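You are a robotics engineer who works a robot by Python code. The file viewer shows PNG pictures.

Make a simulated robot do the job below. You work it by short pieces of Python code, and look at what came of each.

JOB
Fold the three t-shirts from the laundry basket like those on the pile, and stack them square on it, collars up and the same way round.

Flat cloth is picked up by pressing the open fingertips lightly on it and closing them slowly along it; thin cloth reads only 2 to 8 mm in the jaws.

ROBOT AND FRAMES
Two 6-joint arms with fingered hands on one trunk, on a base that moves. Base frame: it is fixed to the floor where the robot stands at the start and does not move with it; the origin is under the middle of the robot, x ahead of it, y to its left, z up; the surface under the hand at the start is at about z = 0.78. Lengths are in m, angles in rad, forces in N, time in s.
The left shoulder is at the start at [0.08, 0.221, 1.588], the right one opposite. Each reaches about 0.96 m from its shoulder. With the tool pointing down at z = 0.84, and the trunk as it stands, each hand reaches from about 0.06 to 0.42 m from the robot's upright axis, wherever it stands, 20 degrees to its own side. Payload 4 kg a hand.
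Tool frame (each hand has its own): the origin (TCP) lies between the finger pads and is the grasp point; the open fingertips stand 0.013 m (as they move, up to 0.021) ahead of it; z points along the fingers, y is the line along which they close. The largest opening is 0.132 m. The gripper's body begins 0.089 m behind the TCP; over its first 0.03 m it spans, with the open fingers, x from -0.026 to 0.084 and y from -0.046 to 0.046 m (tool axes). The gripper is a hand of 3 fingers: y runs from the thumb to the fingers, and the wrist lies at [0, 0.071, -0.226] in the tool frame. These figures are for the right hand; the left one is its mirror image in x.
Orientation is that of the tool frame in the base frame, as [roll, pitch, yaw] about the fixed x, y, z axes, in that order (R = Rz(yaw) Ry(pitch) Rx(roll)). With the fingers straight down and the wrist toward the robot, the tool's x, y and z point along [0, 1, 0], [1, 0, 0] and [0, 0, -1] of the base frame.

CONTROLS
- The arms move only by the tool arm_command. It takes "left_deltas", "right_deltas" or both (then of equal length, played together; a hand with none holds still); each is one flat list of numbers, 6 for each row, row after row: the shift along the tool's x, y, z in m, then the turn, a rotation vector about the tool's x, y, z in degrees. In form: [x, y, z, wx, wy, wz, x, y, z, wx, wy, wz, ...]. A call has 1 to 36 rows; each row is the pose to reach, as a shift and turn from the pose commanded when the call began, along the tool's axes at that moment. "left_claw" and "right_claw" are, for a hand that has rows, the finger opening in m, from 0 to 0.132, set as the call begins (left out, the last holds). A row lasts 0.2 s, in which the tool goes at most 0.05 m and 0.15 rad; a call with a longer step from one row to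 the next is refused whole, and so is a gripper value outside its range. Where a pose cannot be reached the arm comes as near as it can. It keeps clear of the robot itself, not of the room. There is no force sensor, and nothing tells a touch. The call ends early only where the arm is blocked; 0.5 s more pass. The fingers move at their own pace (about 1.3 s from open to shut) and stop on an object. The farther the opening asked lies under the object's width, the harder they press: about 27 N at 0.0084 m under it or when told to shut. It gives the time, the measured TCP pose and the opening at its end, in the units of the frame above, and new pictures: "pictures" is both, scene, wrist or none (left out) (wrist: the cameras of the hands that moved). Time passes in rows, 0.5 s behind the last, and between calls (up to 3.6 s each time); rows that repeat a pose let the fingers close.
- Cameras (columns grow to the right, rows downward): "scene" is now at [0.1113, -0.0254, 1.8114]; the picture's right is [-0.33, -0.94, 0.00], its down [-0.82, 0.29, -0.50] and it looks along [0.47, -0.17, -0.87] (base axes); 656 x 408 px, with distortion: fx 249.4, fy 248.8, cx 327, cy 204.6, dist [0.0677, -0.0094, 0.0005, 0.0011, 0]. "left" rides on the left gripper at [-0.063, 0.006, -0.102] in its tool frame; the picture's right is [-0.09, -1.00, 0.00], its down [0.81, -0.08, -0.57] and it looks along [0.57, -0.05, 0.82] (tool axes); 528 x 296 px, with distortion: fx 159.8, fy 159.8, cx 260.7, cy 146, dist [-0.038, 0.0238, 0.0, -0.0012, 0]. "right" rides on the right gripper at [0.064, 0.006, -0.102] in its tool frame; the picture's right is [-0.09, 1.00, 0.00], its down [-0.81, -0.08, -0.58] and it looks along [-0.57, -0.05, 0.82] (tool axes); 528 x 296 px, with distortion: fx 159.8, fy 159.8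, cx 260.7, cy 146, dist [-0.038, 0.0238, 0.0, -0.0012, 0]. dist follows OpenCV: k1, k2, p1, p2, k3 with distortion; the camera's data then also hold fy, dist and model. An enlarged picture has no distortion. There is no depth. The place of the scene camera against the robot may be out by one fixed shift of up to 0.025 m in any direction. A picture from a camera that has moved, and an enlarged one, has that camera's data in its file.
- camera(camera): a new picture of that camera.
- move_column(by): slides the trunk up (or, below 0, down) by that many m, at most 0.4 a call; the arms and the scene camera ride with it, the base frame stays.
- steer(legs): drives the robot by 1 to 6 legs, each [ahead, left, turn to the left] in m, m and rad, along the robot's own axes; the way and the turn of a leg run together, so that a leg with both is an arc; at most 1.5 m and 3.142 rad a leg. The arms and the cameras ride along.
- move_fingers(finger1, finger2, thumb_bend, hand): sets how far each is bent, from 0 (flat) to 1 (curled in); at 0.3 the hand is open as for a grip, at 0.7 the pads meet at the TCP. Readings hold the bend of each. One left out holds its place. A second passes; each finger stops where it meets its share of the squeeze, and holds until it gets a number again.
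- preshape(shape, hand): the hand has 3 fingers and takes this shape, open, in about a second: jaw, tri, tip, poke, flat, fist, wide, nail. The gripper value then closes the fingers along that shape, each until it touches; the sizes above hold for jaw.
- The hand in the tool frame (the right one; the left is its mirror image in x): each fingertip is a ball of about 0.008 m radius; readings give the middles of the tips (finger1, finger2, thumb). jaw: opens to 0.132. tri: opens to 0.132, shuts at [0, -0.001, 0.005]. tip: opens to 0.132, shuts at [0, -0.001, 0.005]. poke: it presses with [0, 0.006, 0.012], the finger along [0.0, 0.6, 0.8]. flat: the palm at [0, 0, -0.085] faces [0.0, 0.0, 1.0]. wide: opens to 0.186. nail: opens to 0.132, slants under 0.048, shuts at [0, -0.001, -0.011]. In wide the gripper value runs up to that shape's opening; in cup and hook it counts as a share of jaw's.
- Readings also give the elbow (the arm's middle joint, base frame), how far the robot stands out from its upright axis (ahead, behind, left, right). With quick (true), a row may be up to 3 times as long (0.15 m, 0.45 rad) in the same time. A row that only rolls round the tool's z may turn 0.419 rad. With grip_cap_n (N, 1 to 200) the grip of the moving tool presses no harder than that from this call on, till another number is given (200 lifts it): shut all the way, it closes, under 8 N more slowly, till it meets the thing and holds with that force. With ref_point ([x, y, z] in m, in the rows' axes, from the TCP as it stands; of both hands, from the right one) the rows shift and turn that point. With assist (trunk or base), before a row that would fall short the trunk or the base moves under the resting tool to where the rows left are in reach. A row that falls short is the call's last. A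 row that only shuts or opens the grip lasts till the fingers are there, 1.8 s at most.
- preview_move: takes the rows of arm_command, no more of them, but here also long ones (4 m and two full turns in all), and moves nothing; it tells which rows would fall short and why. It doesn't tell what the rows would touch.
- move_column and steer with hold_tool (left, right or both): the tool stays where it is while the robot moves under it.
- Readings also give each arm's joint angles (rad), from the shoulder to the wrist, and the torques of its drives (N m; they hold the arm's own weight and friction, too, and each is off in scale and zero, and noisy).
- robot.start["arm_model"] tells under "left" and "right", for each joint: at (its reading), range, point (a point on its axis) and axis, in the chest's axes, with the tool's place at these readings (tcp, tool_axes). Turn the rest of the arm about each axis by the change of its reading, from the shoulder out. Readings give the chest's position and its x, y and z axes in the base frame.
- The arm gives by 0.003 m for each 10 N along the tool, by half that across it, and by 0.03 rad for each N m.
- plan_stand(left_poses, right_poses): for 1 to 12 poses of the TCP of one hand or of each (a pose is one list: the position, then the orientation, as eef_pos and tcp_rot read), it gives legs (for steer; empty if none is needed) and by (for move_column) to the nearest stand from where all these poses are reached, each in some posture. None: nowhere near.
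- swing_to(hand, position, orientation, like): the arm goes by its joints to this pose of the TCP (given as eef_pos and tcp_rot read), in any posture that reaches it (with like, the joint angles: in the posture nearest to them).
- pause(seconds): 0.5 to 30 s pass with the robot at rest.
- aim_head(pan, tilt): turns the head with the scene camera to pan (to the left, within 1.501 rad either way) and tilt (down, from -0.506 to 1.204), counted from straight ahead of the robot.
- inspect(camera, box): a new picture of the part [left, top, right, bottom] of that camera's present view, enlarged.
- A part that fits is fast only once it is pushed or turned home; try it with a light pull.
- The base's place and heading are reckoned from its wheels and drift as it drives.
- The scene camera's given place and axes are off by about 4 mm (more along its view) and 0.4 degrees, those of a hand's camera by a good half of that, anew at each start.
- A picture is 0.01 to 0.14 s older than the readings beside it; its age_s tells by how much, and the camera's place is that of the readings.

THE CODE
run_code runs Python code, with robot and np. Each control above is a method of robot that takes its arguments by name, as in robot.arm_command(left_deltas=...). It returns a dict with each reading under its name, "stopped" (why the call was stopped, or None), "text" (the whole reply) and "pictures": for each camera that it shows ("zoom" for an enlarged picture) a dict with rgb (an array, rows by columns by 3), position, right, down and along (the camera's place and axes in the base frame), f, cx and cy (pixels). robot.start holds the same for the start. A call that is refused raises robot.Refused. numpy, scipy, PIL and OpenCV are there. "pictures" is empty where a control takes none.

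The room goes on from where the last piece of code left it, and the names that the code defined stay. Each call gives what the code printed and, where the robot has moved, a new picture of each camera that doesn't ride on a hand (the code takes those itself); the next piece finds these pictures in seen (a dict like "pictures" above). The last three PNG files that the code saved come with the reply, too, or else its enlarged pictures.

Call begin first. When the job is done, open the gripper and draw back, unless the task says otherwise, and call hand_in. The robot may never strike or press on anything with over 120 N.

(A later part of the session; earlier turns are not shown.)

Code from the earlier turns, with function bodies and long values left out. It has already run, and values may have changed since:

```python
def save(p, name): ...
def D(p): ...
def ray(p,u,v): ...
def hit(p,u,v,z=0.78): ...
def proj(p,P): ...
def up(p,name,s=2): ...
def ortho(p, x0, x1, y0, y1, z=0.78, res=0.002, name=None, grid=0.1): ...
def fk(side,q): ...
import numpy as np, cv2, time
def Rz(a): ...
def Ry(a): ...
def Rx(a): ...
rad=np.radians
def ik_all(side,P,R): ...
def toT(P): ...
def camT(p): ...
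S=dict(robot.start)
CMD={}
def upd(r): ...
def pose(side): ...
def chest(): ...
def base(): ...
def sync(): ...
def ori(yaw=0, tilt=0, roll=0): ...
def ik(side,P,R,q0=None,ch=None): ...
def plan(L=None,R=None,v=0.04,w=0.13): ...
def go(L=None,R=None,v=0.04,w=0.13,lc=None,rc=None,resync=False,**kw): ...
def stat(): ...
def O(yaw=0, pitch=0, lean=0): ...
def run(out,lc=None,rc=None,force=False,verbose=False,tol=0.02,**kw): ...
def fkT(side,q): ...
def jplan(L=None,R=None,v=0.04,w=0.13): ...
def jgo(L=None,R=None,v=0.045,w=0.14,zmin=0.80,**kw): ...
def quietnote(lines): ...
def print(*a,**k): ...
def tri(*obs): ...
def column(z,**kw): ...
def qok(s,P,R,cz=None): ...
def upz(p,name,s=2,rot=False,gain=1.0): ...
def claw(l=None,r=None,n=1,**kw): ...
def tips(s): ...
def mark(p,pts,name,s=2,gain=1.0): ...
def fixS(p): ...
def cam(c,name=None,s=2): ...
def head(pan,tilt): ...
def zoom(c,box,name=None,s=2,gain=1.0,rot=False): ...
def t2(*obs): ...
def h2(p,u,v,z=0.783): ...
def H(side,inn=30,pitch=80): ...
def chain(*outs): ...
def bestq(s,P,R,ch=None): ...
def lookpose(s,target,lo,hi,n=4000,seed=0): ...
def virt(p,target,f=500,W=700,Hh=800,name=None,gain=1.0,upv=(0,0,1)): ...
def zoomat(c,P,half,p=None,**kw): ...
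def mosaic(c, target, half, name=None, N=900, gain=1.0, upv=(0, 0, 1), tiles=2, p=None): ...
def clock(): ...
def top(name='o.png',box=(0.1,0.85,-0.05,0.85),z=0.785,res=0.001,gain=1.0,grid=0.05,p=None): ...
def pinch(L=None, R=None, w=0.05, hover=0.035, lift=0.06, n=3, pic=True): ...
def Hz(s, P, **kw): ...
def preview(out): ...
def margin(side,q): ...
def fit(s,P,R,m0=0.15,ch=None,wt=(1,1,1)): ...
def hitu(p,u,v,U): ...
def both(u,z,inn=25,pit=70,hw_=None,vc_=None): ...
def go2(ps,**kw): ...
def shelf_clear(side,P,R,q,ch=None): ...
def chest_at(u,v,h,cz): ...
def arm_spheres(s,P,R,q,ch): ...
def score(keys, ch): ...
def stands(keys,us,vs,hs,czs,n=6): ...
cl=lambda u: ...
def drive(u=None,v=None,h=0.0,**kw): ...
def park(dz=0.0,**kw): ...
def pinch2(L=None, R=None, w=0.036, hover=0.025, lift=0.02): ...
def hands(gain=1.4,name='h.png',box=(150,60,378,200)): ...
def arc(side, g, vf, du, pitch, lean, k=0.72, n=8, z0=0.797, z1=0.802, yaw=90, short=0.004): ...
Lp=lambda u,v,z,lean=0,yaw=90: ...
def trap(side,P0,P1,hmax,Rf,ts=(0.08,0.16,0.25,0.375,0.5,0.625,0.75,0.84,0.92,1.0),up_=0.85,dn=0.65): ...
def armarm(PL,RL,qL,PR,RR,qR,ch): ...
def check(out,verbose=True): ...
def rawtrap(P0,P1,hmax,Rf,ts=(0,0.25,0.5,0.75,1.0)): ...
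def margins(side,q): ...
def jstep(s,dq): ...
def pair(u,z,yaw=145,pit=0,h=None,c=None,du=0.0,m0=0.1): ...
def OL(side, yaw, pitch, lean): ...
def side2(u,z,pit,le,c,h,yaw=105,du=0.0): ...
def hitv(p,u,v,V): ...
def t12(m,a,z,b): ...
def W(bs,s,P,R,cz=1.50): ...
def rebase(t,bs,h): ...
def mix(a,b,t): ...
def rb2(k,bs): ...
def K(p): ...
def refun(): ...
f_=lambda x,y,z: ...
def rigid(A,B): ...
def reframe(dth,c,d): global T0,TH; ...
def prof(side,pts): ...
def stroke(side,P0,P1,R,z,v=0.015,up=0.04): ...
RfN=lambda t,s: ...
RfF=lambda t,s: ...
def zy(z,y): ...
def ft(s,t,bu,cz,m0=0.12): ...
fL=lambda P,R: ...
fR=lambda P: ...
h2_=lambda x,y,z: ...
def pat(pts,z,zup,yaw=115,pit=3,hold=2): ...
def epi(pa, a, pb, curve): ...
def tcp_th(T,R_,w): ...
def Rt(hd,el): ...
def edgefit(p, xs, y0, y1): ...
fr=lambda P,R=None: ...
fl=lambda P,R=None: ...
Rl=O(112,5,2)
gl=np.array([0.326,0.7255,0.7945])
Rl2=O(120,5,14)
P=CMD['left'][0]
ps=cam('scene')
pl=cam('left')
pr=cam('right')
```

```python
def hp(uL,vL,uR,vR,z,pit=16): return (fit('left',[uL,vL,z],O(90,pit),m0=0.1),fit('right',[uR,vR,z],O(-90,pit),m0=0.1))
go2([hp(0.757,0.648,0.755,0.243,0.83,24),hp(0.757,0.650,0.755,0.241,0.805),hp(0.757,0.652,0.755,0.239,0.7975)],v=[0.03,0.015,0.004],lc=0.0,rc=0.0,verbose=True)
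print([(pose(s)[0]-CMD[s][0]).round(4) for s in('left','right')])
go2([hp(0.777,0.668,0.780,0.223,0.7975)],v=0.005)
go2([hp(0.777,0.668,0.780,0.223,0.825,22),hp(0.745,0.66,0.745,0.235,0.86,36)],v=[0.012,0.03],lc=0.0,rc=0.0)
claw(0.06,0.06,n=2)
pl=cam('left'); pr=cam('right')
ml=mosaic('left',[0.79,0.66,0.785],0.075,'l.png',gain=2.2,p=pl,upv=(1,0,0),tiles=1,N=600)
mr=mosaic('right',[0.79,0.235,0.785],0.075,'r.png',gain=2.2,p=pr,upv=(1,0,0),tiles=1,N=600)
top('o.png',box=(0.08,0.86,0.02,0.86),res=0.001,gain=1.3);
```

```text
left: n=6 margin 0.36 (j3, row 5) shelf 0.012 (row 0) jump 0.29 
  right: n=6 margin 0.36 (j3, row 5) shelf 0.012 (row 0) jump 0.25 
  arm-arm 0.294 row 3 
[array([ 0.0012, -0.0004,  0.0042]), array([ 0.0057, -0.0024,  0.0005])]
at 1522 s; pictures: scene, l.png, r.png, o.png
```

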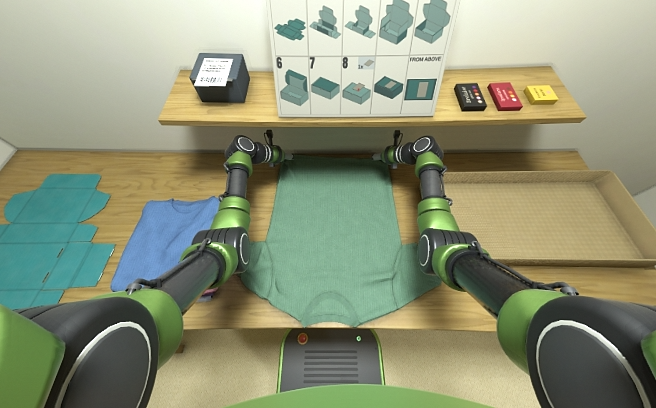

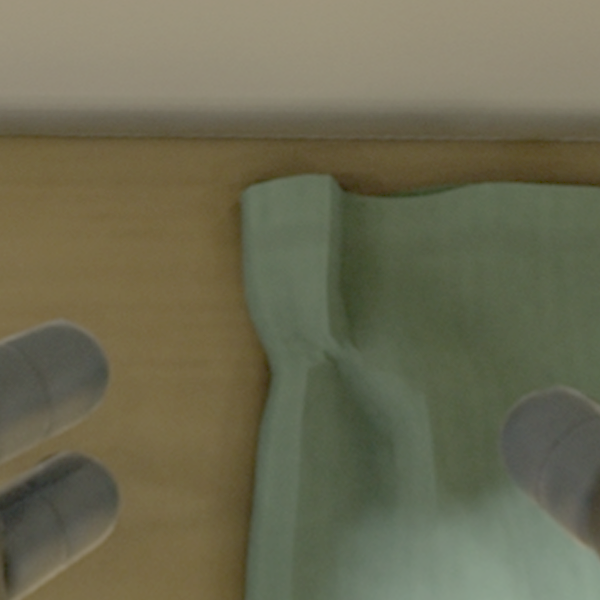

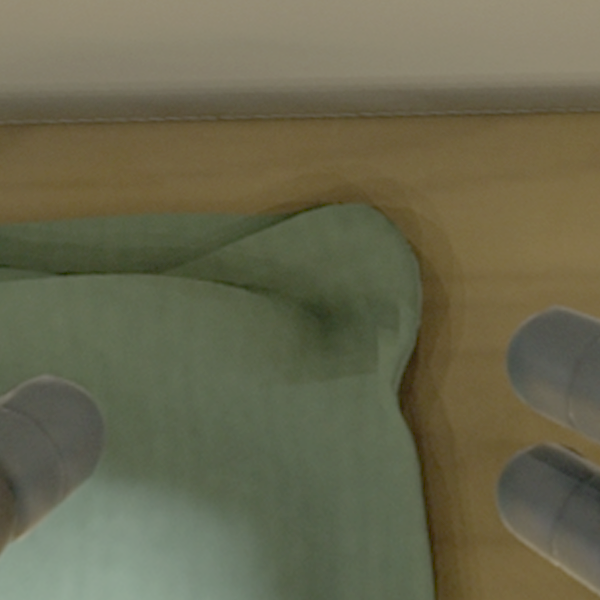

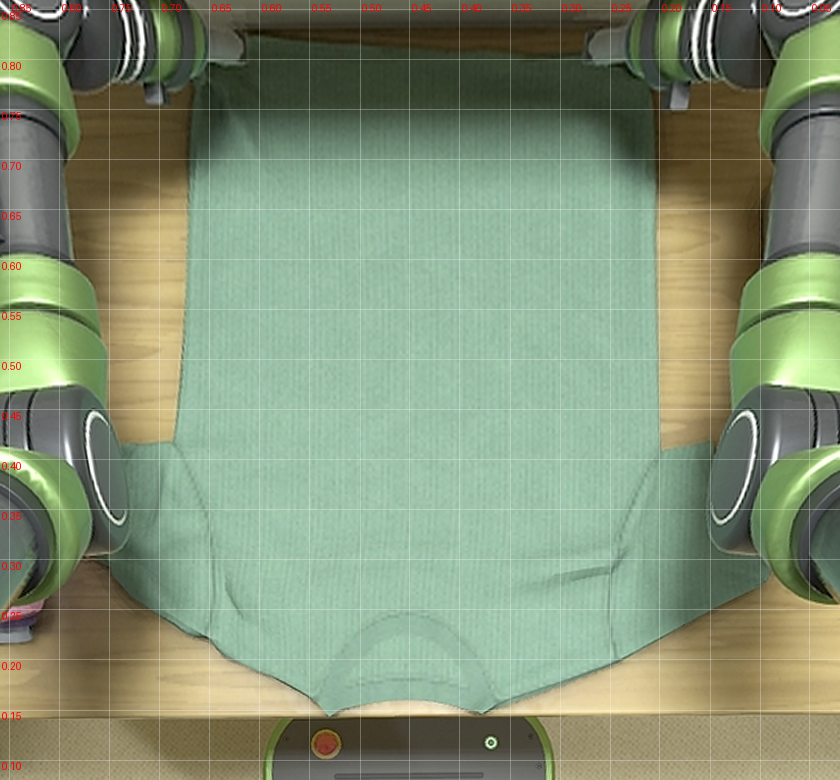

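```python
print(hit(mr,370,205,0.79),hit(mr,100,215,0.785),hit(mr,100,275,0.79),hit(ml,245,190,0.785),hit(ml,335,178,0.795),hit(ml,550,185,0.785))
go2([hp(0.795,0.655,0.792,0.245,0.825,34),hp(0.808,0.663,0.800,0.240,0.806,34),hp(0.808,0.664,0.800,0.239,0.8015,34)],v=[0.03,0.015,0.004],lc=0.0,rc=0.0,verbose=True)
print([(pose(s)[0]-CMD[s][0]).round(4) for s in('left','right')])
go2([hp(0.810,0.682,0.816,0.228,0.8015,34)],v=0.006)
go2([hp(0.808,0.684,0.814,0.226,0.825,34),hp(0.745,0.66,0.745,0.235,0.86,36)],v=[0.012,0.03],lc=0.0,rc=0.0)
claw(0.06,0.06,n=2)
pl=cam('left'); pr=cam('right')
ml=mosaic('left',[0.79,0.66,0.785],0.075,'l.png',gain=2.2,p=pl,upv=(1,0,0),tiles=1,N=600)
mr=mosaic('right',[0.79,0.235,0.785],0.075,'r.png',gain=2.2,p=pr,upv=(1,0,0),tiles=1,N=600)
go2([both(0.62,0.90,5,42,hw_=0.25),both(0.45,1.0,5,45,hw_=0.36)],v=0.045)
top('o.png',box=(0.08,0.86,0.02,0.86),res=0.001,gain=1.3);
```

```text
[0.81307183 0.217235   0.79      ] [0.8134865  0.28709783 0.785     ] [0.79568657 0.28451535 0.79      ] [0.81936721 0.67424535 0.785     ] [0.8186326  0.65160393 0.795     ] [0.82165979 0.59442841 0.785     ]
  left: n=7 margin -9.00 (j-1, row 4) shelf 0.025 (row 0) jump 0.29 BAD
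  right: n=7 margin 0.34 (j3, row 6) shelf 0.023 (row 0) jump 0.30 
Traceback (most recent call last):
  File "code350", line 2, in <module>
    go2([hp(0.795,0.655,0.792,0.245,0.825,34),hp(0.808,0.663,0.800,0.240,0.806,34),hp(0.808,0.664,0.800,0.239,0.8015,34)],v=[0.03,0.015,0.004],lc=0.0,rc=0.0,verbose=True)
    ~~~^^^^^^^^^^^^^^^^^^^^^^^^^^^^^^^^^^^^^^^^^^^^^^^^^^^^^^^^^^^^^^^^^^^^^^^^^^^^^^^^^^^^^^^^^^^^^^^^^^^^^^^^^^^^^^^^^^^^^^^^^^^^^^^^^^^^^^^^^^^^^^^^^^^^^^^^^^^^^^^^^^^
  File "code55", line 12, in go2
    def go2(ps,**kw): return go(L=[a for a,b in ps],R=[b for a,b in ps],**kw)
                             ~~^^^^^^^^^^^^^^^^^^^^^^^^^^^^^^^^^^^^^^^^^^^^^^
  File "code6", line 94, in go
    return run(plan(L,R,v,w),lc,rc,**kw)
  File "code9", line 3, in run
    if not check(out,verbose) and not force: raise RuntimeError('path check failed')
                                             ^^^^^^^^^^^^^^^^^^^^^^^^^^^^^^^^^^^^^^^
RuntimeError: path check failed
at 1522 s; pictures: none, as the robot has not moved
```

```python
drive(0.025,0.447,0,hold_tool='both'); print(base())
go2([hp(0.795,0.655,0.792,0.245,0.825,34),hp(0.806,0.661,0.800,0.240,0.806,34),hp(0.806,0.662,0.800,0.239,0.8015,34)],v=[0.03,0.015,0.004],lc=0.0,rc=0.0,verbose=True)
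print([(pose(s)[0]-CMD[s][0]).round(4) for s in('left','right')])
go2([hp(0.808,0.680,0.816,0.228,0.8015,34)],v=0.006)
go2([hp(0.806,0.682,0.814,0.226,0.825,34),hp(0.745,0.66,0.745,0.235,0.86,36)],v=[0.012,0.03],lc=0.0,rc=0.0)
claw(0.06,0.06,n=2)
pl=cam('left'); pr=cam('right')
ml=mosaic('left',[0.79,0.66,0.785],0.075,'l.png',gain=2.2,p=pl,upv=(1,0,0),tiles=1,N=600)
mr=mosaic('right',[0.79,0.235,0.785],0.075,'r.png',gain=2.2,p=pr,upv=(1,0,0),tiles=1,N=600)
go2([both(0.62,0.90,5,42,hw_=0.25),both(0.48,1.0,5,45,hw_=0.38)],v=0.045)
top('o.png',box=(0.08,0.86,0.02,0.86),res=0.001,gain=1.3);
```

```text
[0.02629801 0.45165486 0.0089425 ]
  left: n=7 margin 0.38 (j3, row 6) shelf 0.017 (row 4) jump 0.19 
  right: n=7 margin 0.54 (j3, row 6) shelf 0.023 (row 0) jump 0.16 
  arm-arm 0.310 row 2 
[array([ 0.0019, -0.0008,  0.0005]), array([-0.0007, -0.001 ,  0.0023])]
at 1533 s; pictures: scene, l.png, r.png, o.png
```

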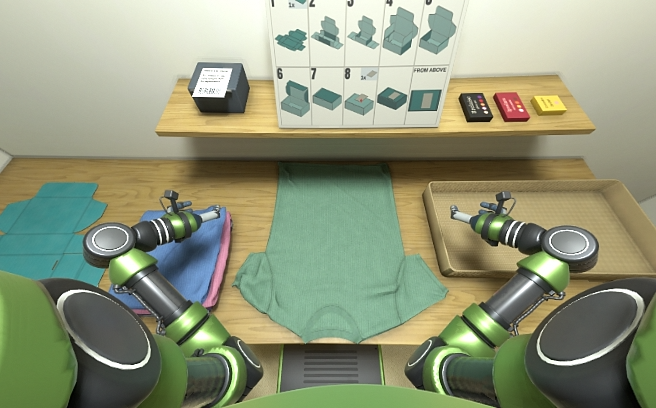

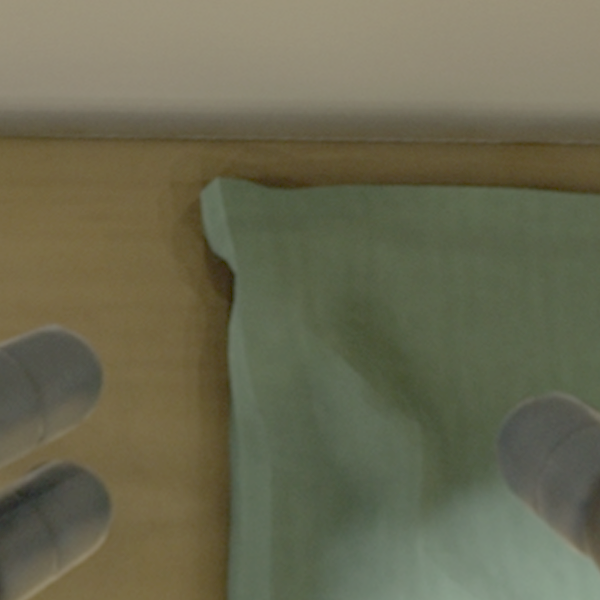

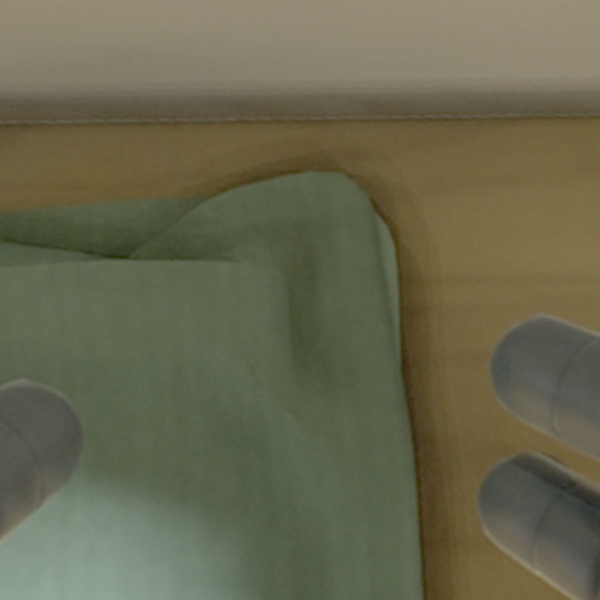

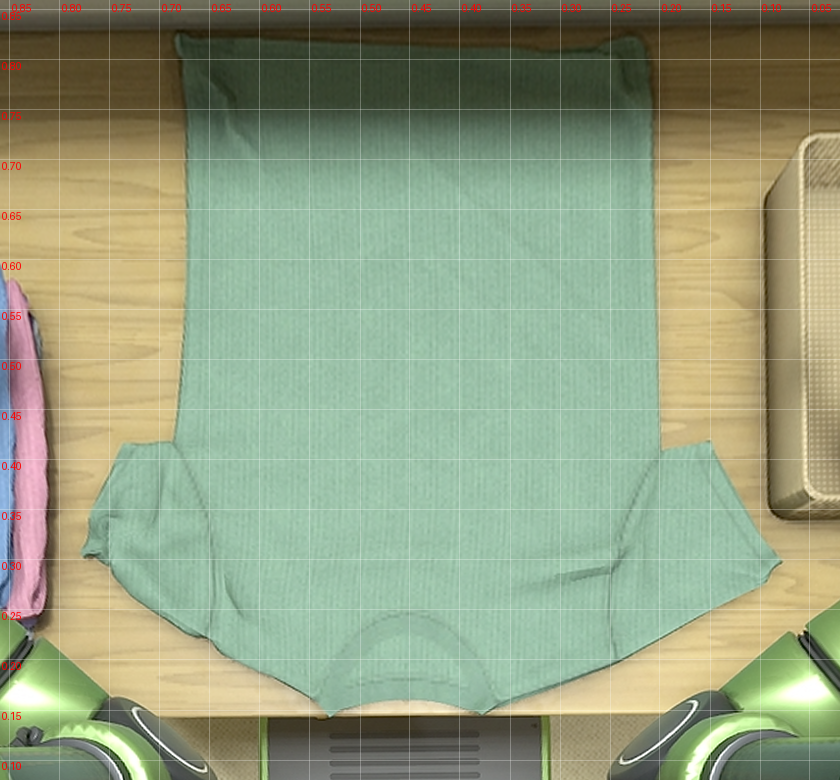

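```python
column(1.43)
jgo(L=fit('left',[0.30,0.90,1.03],O(100,45)),R=fit('right',[0.30,0.05,1.03],O(-100,45)))
drive(0.065,0.54,rad(15)); stat()
p=head(-0.35,1.15); top('o.png',box=(0.08,0.86,0.02,0.86),res=0.0009,gain=1.2); clock()
```

```text
arm-arm -0.073 row 5 BAD
Traceback (most recent call last):
  File "code352", line 2, in <module>
    jgo(L=fit('left',[0.30,0.90,1.03],O(100,45)),R=fit('right',[0.30,0.05,1.03],O(-100,45)))
    ~~~^^^^^^^^^^^^^^^^^^^^^^^^^^^^^^^^^^^^^^^^^^^^^^^^^^^^^^^^^^^^^^^^^^^^^^^^^^^^^^^^^^^^^
  File "code9", line 49, in jgo
    return run(o,**kw)
  File "code9", line 3, in run
    if not check(out,verbose) and not force: raise RuntimeError('path check failed')
                                             ^^^^^^^^^^^^^^^^^^^^^^^^^^^^^^^^^^^^^^^
RuntimeError: path check failed
at 1534 s; pictures: scene
```

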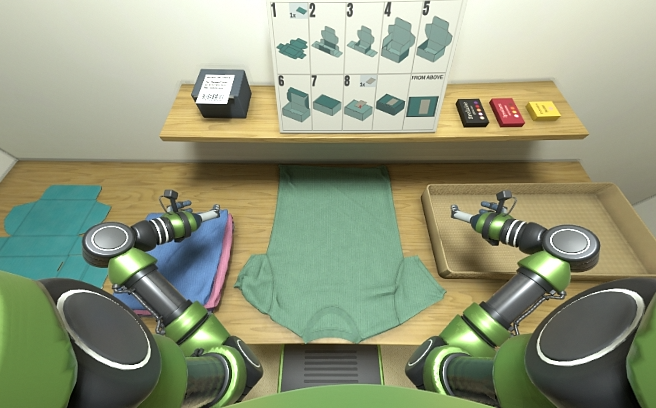

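```python
go(L=fit('left',[0.47,0.83,1.02],H('left',5,35)),R=fit('right',[0.40,0.10,1.0],H('right',10,25)),verbose=True)
drive(0.065,0.54,rad(15)); stat()
p=head(-0.35,1.15); top('o.png',box=(0.08,0.86,0.02,0.86),res=0.0009,gain=1.2); clock()
```

```text
left: n=4 margin 0.15 (j5, row 3) shelf 0.121 (row 0) jump 0.04 
  right: n=4 margin 0.13 (j5, row 3) shelf 0.169 (row 0) jump 0.12 
  arm-arm 0.223 row 3 
left [0.401  1.0224 1.0195] err [0. 0. 0.] ang 0.0 w 0.0597 q [ 0.77 -0.16  0.    2.26  0.99 -1.87  1.01]
right [0.5141 0.2947 0.9991] err [0. 0. 0.] ang 0.0 w 0.0595 q [ 0.74 -0.3   0.    2.42  0.82 -1.88  1.34]
base [0.062 0.545 0.258] chest z 1.4273 t 1538.8
wall 17408 sim 1540.1 10:38
at 1540 s; pictures: scene, o.png
```

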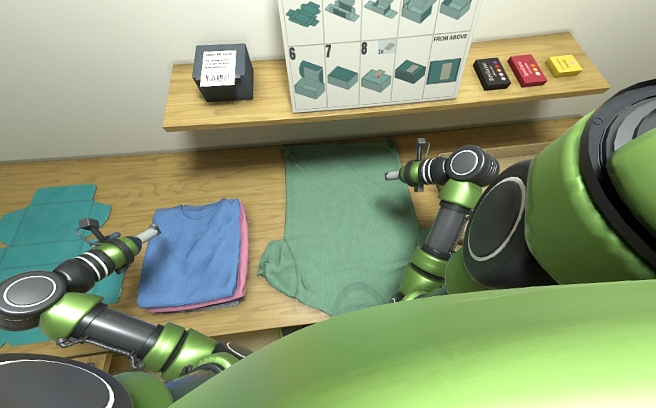

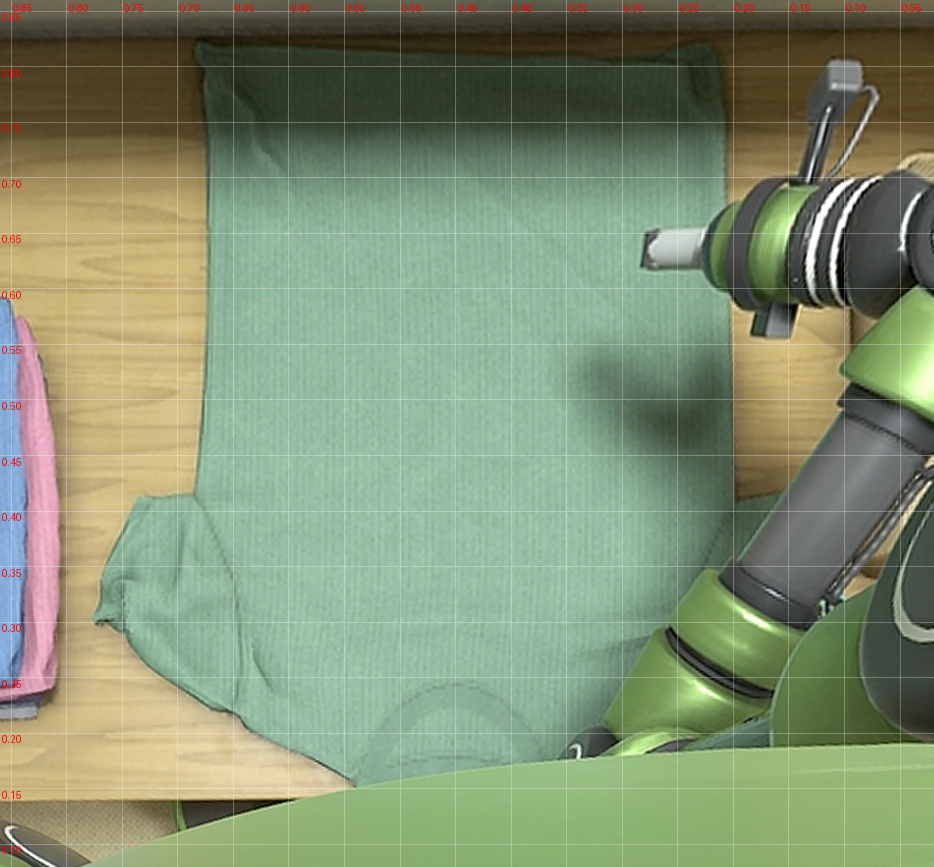

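```python
RN=O(154,0,3); oN=(-0.9,0.44); Rh=O(-90,34)
fL=lambda P,R=RN:fit('left',P,R,m0=0.05); fR=lambda P,R=Rh:fit('right',P,R,m0=0.1)
go(L=[fL([0.44,0.86,0.96],O(135,12)),fL([0.44,0.72,0.92],O(154,8)),fL([0.32,0.72,0.88]),fL([0.288,0.722,0.83])],R=[fR([0.56,0.30,0.92],O(-90,32)),fR([0.70,0.295,0.85]),fR([0.775,0.292,0.825]),None],v=0.045,lc=0.0,rc=0.0,verbose=True)
go(L=[fL([0.288,0.722,0.81]),fL([0.288,0.722,0.8005]),fL([0.268,0.676,0.8005]),fL([0.268,0.676,0.84]),fL([0.30,0.74,0.90])],R=[fR([0.780,0.292,0.81]),fR([0.784,0.292,0.8035]),fR([0.820,0.288,0.8035]),fR([0.815,0.288,0.83]),fR([0.745,0.27,0.86],O(-90,36))],v=[0.015,0.005,0.01,0.02,0.035],verbose=True)
claw(0.04,0.06,n=1)
pl=cam('left'); pr=cam('right')
ml=mosaic('left',[0.30,0.72,0.79],0.09,'l.png',gain=1.2,p=pl,upv=(1,0,0),tiles=1,N=700)
mr=mosaic('right',[0.79,0.27,0.785],0.075,'r.png',gain=2.2,p=pr,upv=(1,0,0),tiles=1,N=600)
```

```text
left: n=15 margin 0.14 (j6, row 14) shelf 0.033 (row 14) jump 0.23 
  right: n=15 margin 0.13 (j2, row 1) shelf 0.032 (row 10) jump 0.15 
  arm-arm 0.215 row 1 
  left: n=15 margin -0.12 (j6, row 7) shelf 0.004 (row 3) jump 6.20 BAD
  right: n=15 margin 0.62 (j5, row 14) shelf 0.003 (row 9) jump 0.14 
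Traceback (most recent call last):
  File "code354", line 4, in <module>
    go(L=[fL([0.288,0.722,0.81]),fL([0.288,0.722,0.8005]),fL([0.268,0.676,0.8005]),fL([0.268,0.676,0.84]),fL([0.30,0.74,0.90])],R=[fR([0.780,0.292,0.81]),fR([0.784,0.292,0.8035]),fR([0.820,0.288,0.8035]),fR([0.815,0.288,0.83]),fR([0.745,0.27,0.86],O(-90,36))],v=[0.015,0.005,0.01,0.02,0.035],verbose=True)
    ~~^^^^^^^^^^^^^^^^^^^^^^^^^^^^^^^^^^^^^^^^^^^^^^^^^^^^^^^^^^^^^^^^^^^^^^^^^^^^^^^^^^^^^^^^^^^^^^^^^^^^^^^^^^^^^^^^^^^^^^^^^^^^^^^^^^^^^^^^^^^^^^^^^^^^^^^^^^^^^^^^^^^^^^^^^^^^^^^^^^^^^^^^^^^^^^^^^^^^^^^^^^^^^^^^^^^^^^^^^^^^^^^^^^^^^^^^^^^^^^^^^^^^^^^^^^^^^^^^^^^^^^^^^^^^^^^^^^^^^^^^^^^^^^^^^^^^^^^^^^^
  File "code6", line 94, in go
    return run(plan(L,R,v,w),lc,rc,**kw)
  File "code9", line 3, in run
    if not check(out,verbose) and not force: raise RuntimeError('path check failed')
                                             ^^^^^^^^^^^^^^^^^^^^^^^^^^^^^^^^^^^^^^^
RuntimeError: path check failed
at 1544 s; pictures: scene
```

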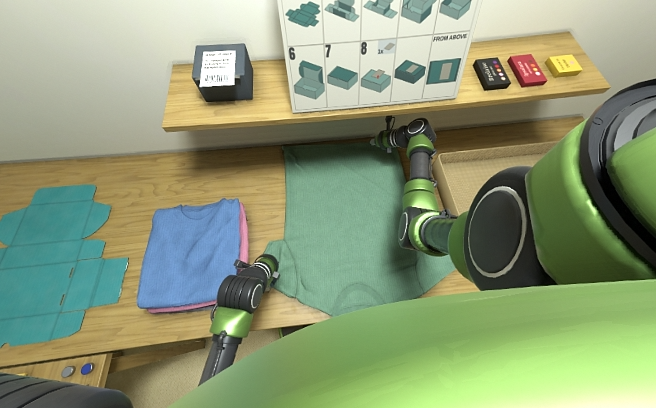

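```python
R1=O(145,0,2); R2=O(130,0,0)
go(L=[fL([0.288,0.722,0.81],R1),fL([0.288,0.722,0.8005],R1),fL([0.270,0.678,0.8005],R2),fL([0.270,0.678,0.84],R2),fL([0.31,0.73,0.90],O(140,0,3))],R=[fR([0.778,0.292,0.81]),fR([0.782,0.292,0.8035]),fR([0.814,0.288,0.8035]),fR([0.810,0.288,0.83]),fR([0.745,0.27,0.86],O(-90,36))],v=[0.015,0.005,0.01,0.02,0.035],verbose=True)
claw(0.05,0.06,n=1)
pl=cam('left'); pr=cam('right')
ml=mosaic('left',[0.30,0.72,0.79],0.09,'l.png',gain=1.2,p=pl,upv=(1,0,0),tiles=1,N=700)
mr=mosaic('right',[0.79,0.27,0.785],0.075,'r.png',gain=2.2,p=pr,upv=(1,0,0),tiles=1,N=600)
```

```text
left: n=14 margin 0.21 (j3, row 13) shelf 0.002 (row 4) jump 0.16 
  right: n=14 margin 0.62 (j5, row 13) shelf 0.009 (row 8) jump 0.13 
  arm-arm 0.275 row 11
at 1549 s; pictures: scene, l.png, r.png
```

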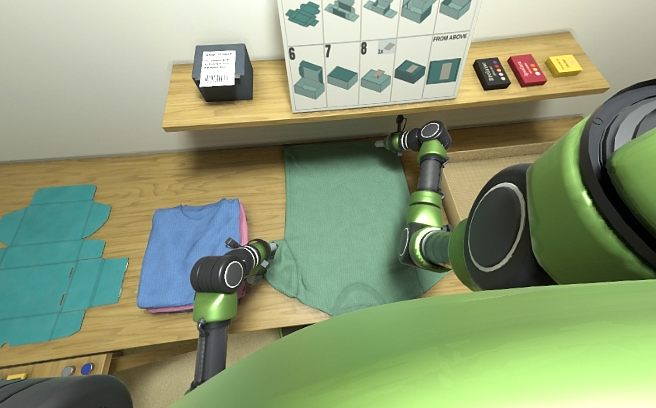

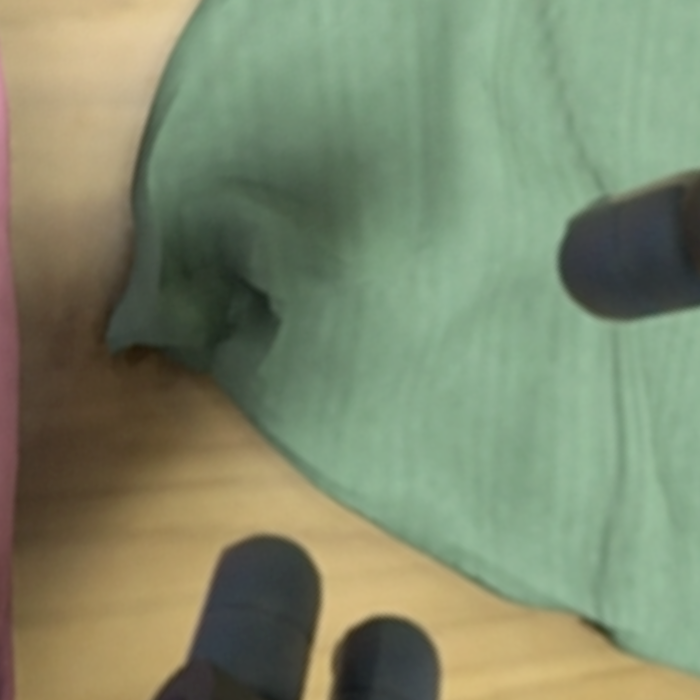

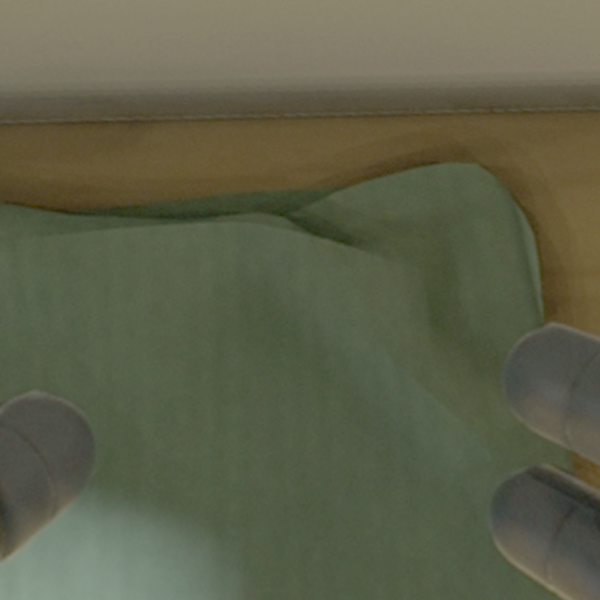

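```python
for a in ((108,347),(215,380),(135,240),(300,470),(270,320)): print(hit(ml,*a,0.787).round(3))
gN=np.array([0.313,0.752,0.7945]); gF=np.array([0.772,0.656,0.7945])
go(L=[fL([0.31,0.745,0.88],RN),fL(gN+[-0.016,0.008,0.05]),None],R=[fR([0.72,0.45,0.86],O(-90,33)),fR([0.73,0.64,0.84],O(-90,25)),(gF+[0,0.018,0.022],O(-90,14))],v=0.045,lc=0.036,rc=0.036,verbose=True)
pl=cam('left'); pr=cam('right')
mark(pl,[[*gN[:2],0.785]],'l.png',gain=1.3); mark(pr,[[*gF[:2],0.785]],'r.png',gain=2);
```

```text
[0.303 0.78  0.787]
[0.293 0.754 0.787]
[0.329 0.772 0.787]
[0.268 0.733 0.787]
[0.308 0.74  0.787]
  left: n=12 margin 0.22 (j3, row 0) shelf 0.048 (row 9) jump 0.05 
  right: n=12 margin 0.64 (j3, row 11) shelf 0.007 (row 11) jump 0.36 
  arm-arm 0.220 row 9
at 1553 s; pictures: scene, l.png, r.png
```

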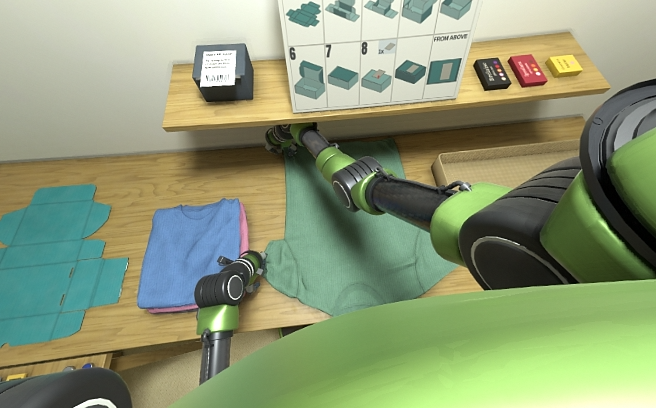

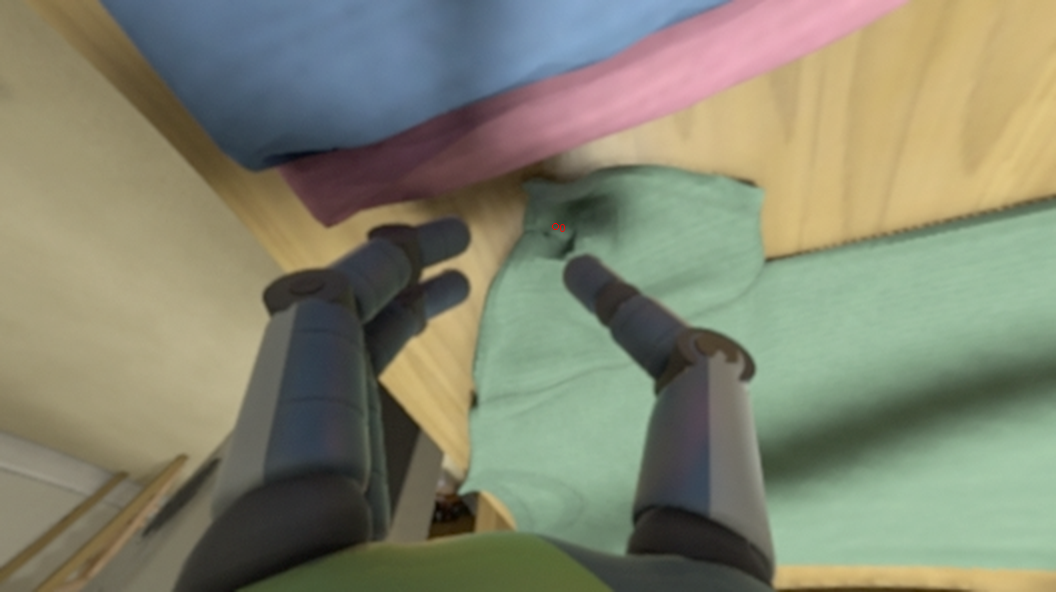

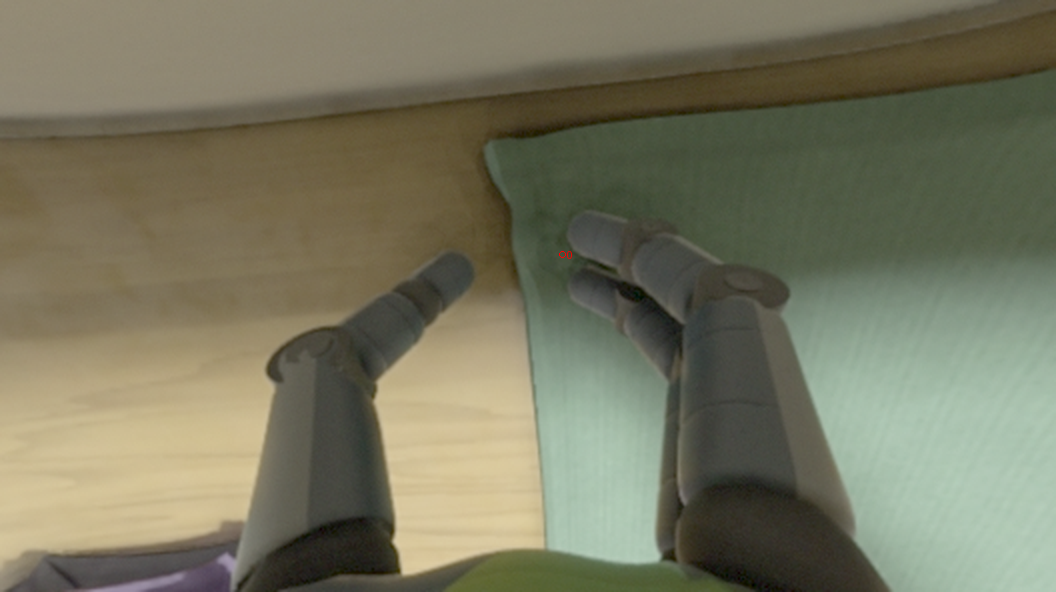

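```python
gN=np.array([0.314,0.756,0.7945]); gF=np.array([0.774,0.657,0.7952])
pinch2(L=(gN,RN,oN),R=(gF,O(-90,14,-3),(0,1)),hover=0.018,lift=0.018)
hands(1.6)
```

```text
left: n=4 margin 0.26 (j2, row 3) shelf -0.002 (row 3) jump 0.03 BAD
Traceback (most recent call last):
  File "code357", line 2, in <module>
    pinch2(L=(gN,RN,oN),R=(gF,O(-90,14,-3),(0,1)),hover=0.018,lift=0.018)
    ~~~~~~^^^^^^^^^^^^^^^^^^^^^^^^^^^^^^^^^^^^^^^^^^^^^^^^^^^^^^^^^^^^^^^
  File "code75", line 11, in pinch2
    go(**kw(lambda s:[at(s,1,hover),at(s,1,0.008),at(s,1,0)]),v=[0.045,0.012,0.004],**cw(w))
    ~~^^^^^^^^^^^^^^^^^^^^^^^^^^^^^^^^^^^^^^^^^^^^^^^^^^^^^^^^^^^^^^^^^^^^^^^^^^^^^^^^^^^^^^
  File "code6", line 94, in go
    return run(plan(L,R,v,w),lc,rc,**kw)
  File "code9", line 3, in run
    if not check(out,verbose) and not force: raise RuntimeError('path check failed')
                                             ^^^^^^^^^^^^^^^^^^^^^^^^^^^^^^^^^^^^^^^
RuntimeError: path check failed
at 1553 s; pictures: none, as the robot has not moved
```

```python
for R_ in (RN,O(154,0,6),O(148,0,6),O(154,3,6)):
    P_=gN+np.r_[np.array(oN)*0.018,0]; q=ik('left',P_,R_,np.array(S['left_joint angles'])); print(round(shelf_clear('left',P_,R_,q),4),margin('left',q))
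```

```text
-0.0024 (np.float64(0.2559786663331474), 2)
0.0005 (np.float64(0.3110131531058205), 2)
0.0001 (np.float64(0.2786022410287124), 2)
0.0019 (np.float64(0.32216838844702417), 2)
at 1553 s; pictures: none, as the robot has not moved
```

```python
RN=O(154,3,5)
pinch2(L=(gN,RN,oN),R=(gF,O(-90,14,-3),(0,1)),hover=0.018,lift=0.018)
hands(1.6)
```

```text
left down [0.001  0.0004 0.0008] 0.0358
right down [ 0.0009 -0.0007  0.0023] 0.0364
left shut 0.0 [0.71, 0.69, 0.7]
right shut 0.0003 [0.71, 0.7, 0.7]
left up 0.0 [0.73, 0.71, 0.7]
right up 0.0003 [0.74, 0.73, 0.72]
at 1558 s; pictures: scene, h.png
```

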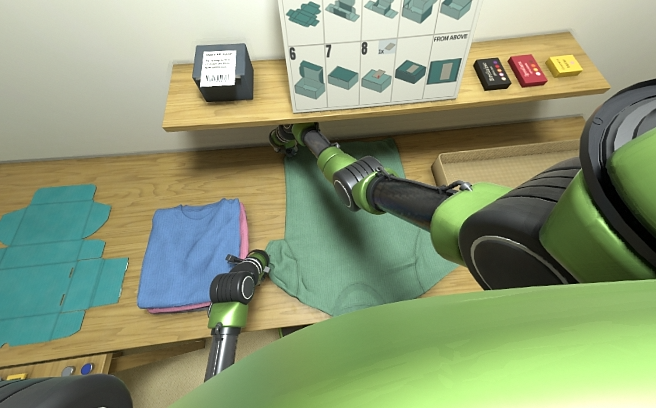

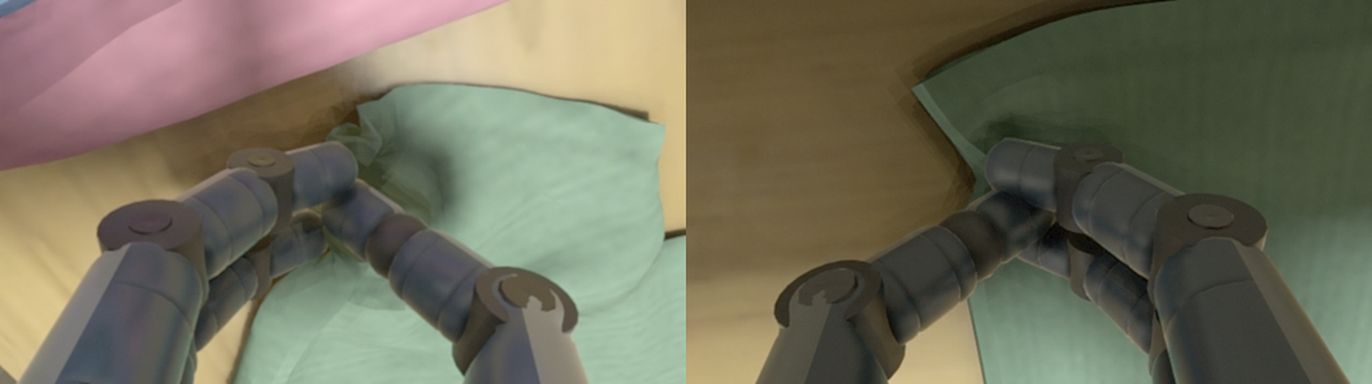

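```python
N=trap('left',[0.314,0.756,0.813],[0.303,0.390,0.812],0.09,lambda t,s:O(154-42*min(1,3*t),3*(1-t),5-18*t))
F=trap('right',[0.774,0.657,0.810],[0.776,0.500,0.806],0.036,lambda t,s:O(-90,18+9*s,10*s+5*t))
go(L=N,R=F,v=0.033,verbose=True); print(S['left_bend'],S['right_bend'])
top('o.png',box=(0.08,0.86,0.02,0.86),res=0.0009,gain=1.2); cam('left','l.png'); cam('right','r.png');
```

```text
left: n=20 margin 0.24 (j6, row 19) shelf 0.031 (row 0) jump 0.08 
  right: n=20 margin 0.80 (j3, row 0) shelf 0.011 (row 19) jump 0.10 
  arm-arm 0.033 row 16 
[0.73, 0.71, 0.7] [0.74, 0.73, 0.72]
at 1568 s; pictures: scene, o.png, l.png, r.png
```

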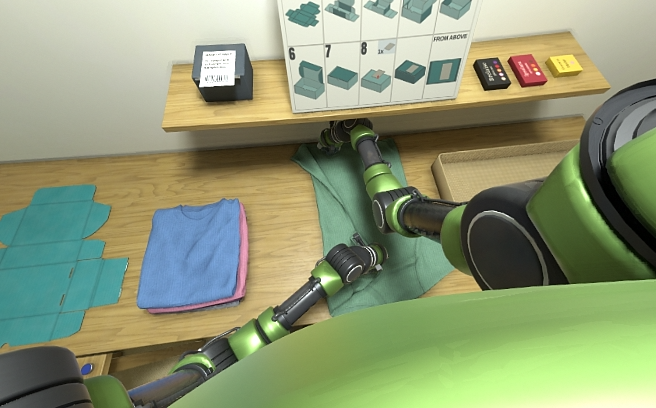

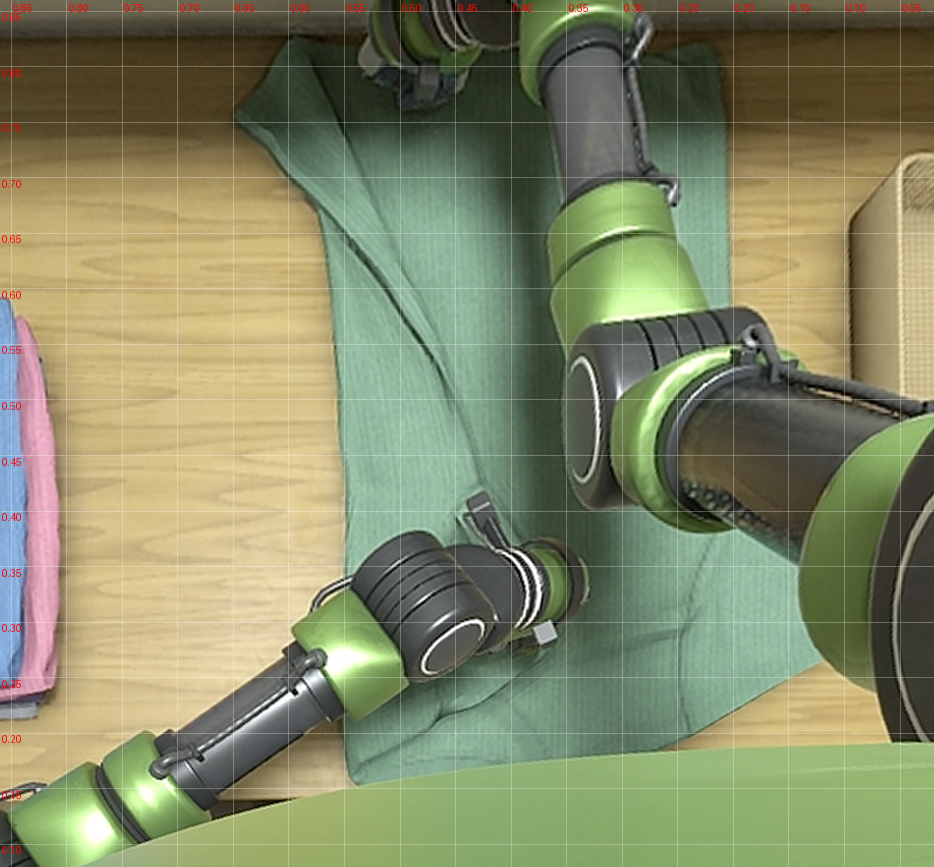

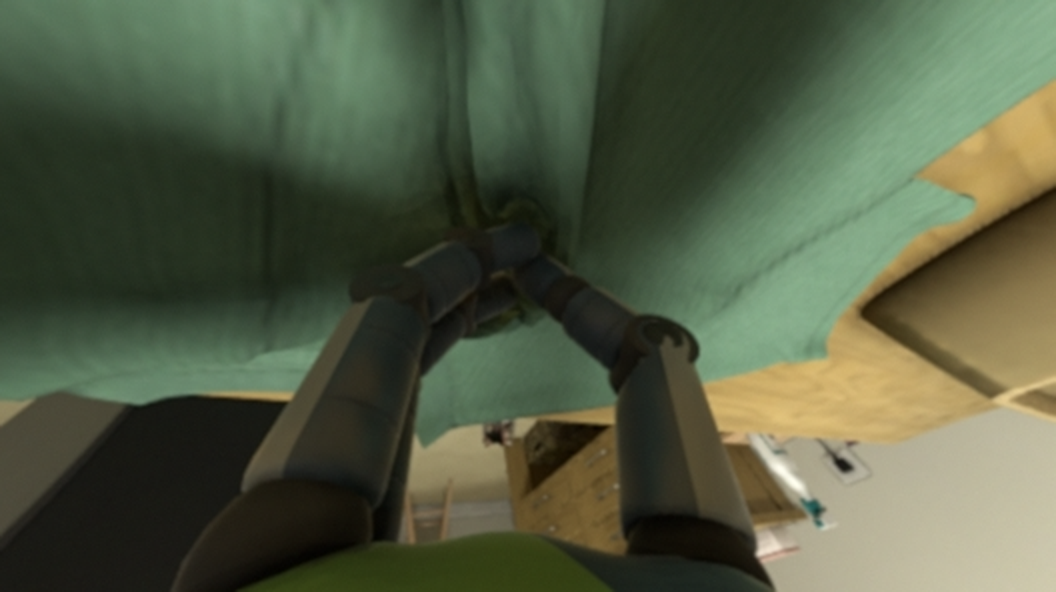

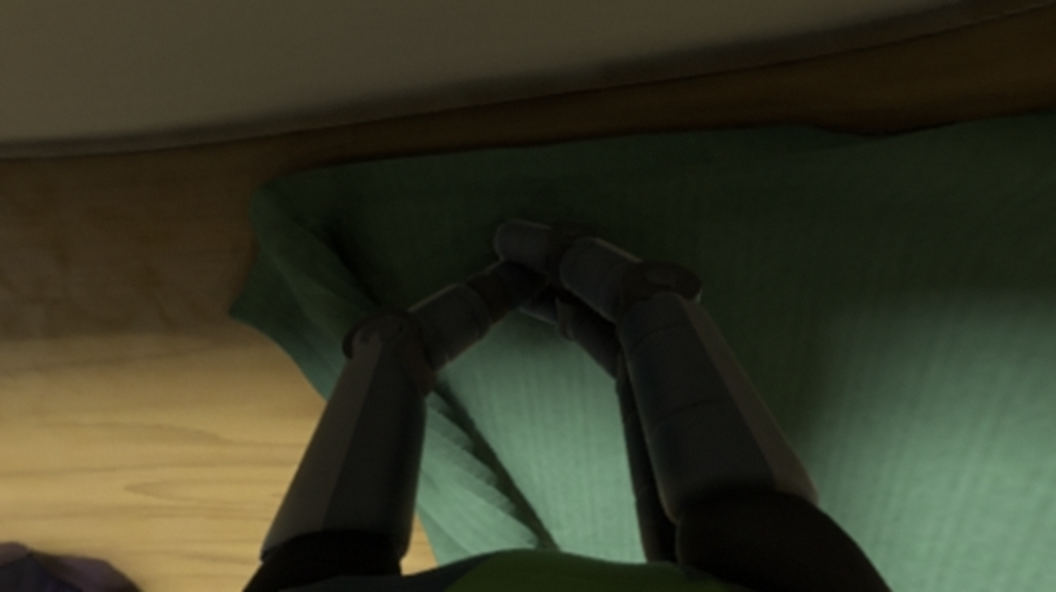

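```python
N=trap('left',[0.303,0.390,0.812],[0.312,0.752,0.815],0.085,lambda t,s:O(112+35*max(0,3*t-2),3*t,-13+18*t))
F=[fR([0.76,0.48,0.84],O(-90,28)),fR([0.72,0.44,0.87],O(-90,35))]
go(L=N,R=F,v=0.033,rc=0.04,verbose=True); print(S['left_bend'],S['right_bend'])
top('o.png',box=(0.08,0.86,0.02,0.86),res=0.0009,gain=1.3); cam('right','r.png');
```

```text
left: n=20 margin 0.24 (j6, row 0) shelf 0.022 (row 19) jump 0.08 
  right: n=20 margin 0.62 (j2, row 3) shelf 0.008 (row 2) jump 0.15 
  arm-arm 0.007 row 1 
[0.73, 0.71, 0.7] [0.58, 0.58, 0.58]
at 1575 s; pictures: scene, o.png, r.png
```

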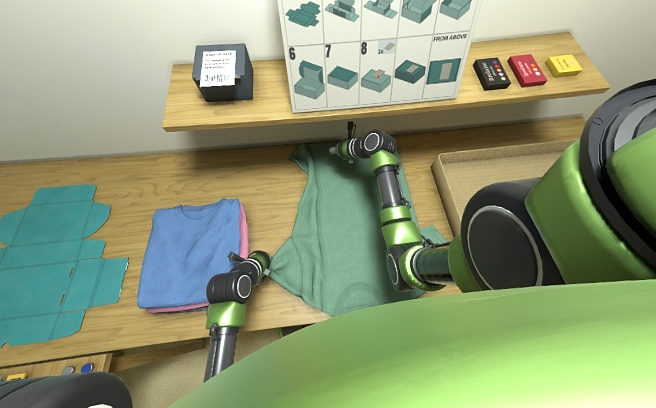

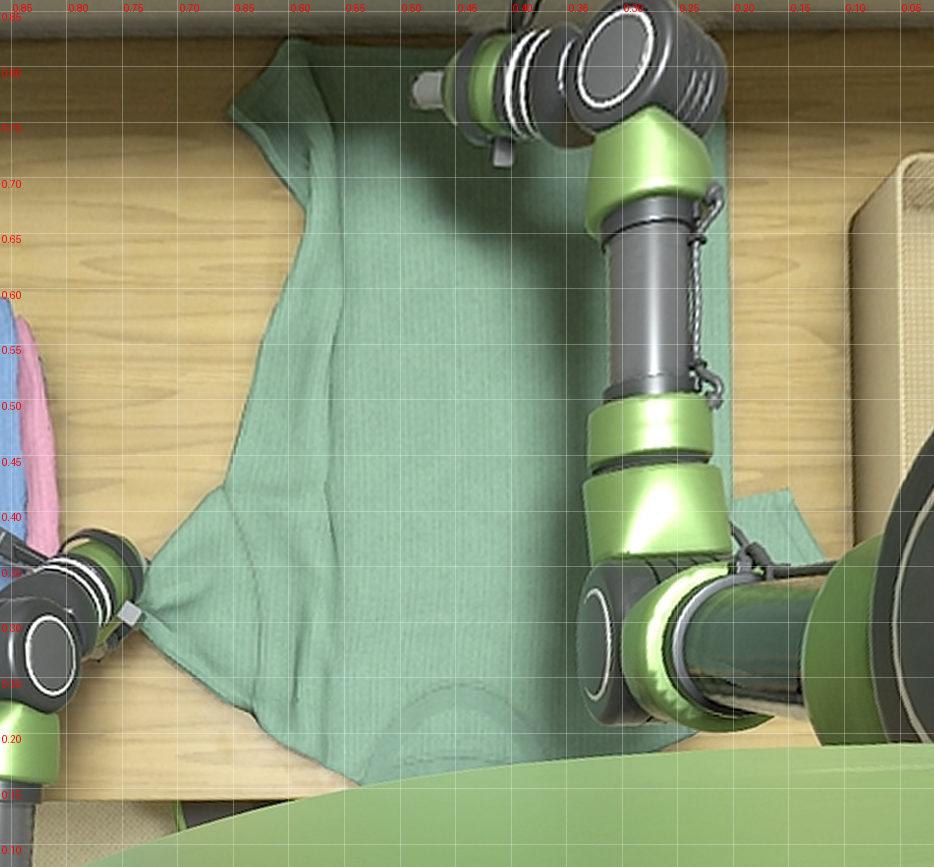

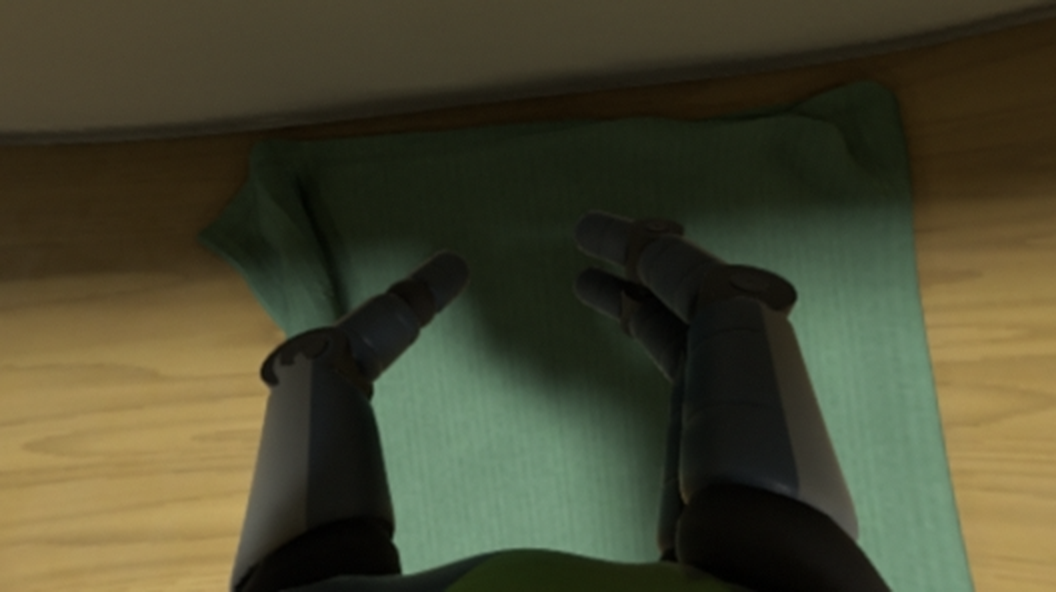

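```python
go(R=[fR([0.71,0.56,0.865],O(-90,33)),fR([0.715,0.63,0.86],O(-90,30))],v=0.045,rc=0.07)
pr=cam('right'); mr=mosaic('right',[0.755,0.62,0.785],0.09,'r.png',gain=2.2,p=pr,upv=(1,0,0),tiles=1,N=800)
z=zoom('right',(120,20,400,230),None); z['rgb']=np.clip(255*(z['rgb']/255.)**(1/2.0),0,255).astype(np.uint8); ortho(z,0.66,0.85,0.52,0.72,0.787,0.00025,'o.png',0.02);
```

```text
at 1577 s; pictures: scene, r.png, o.png
```

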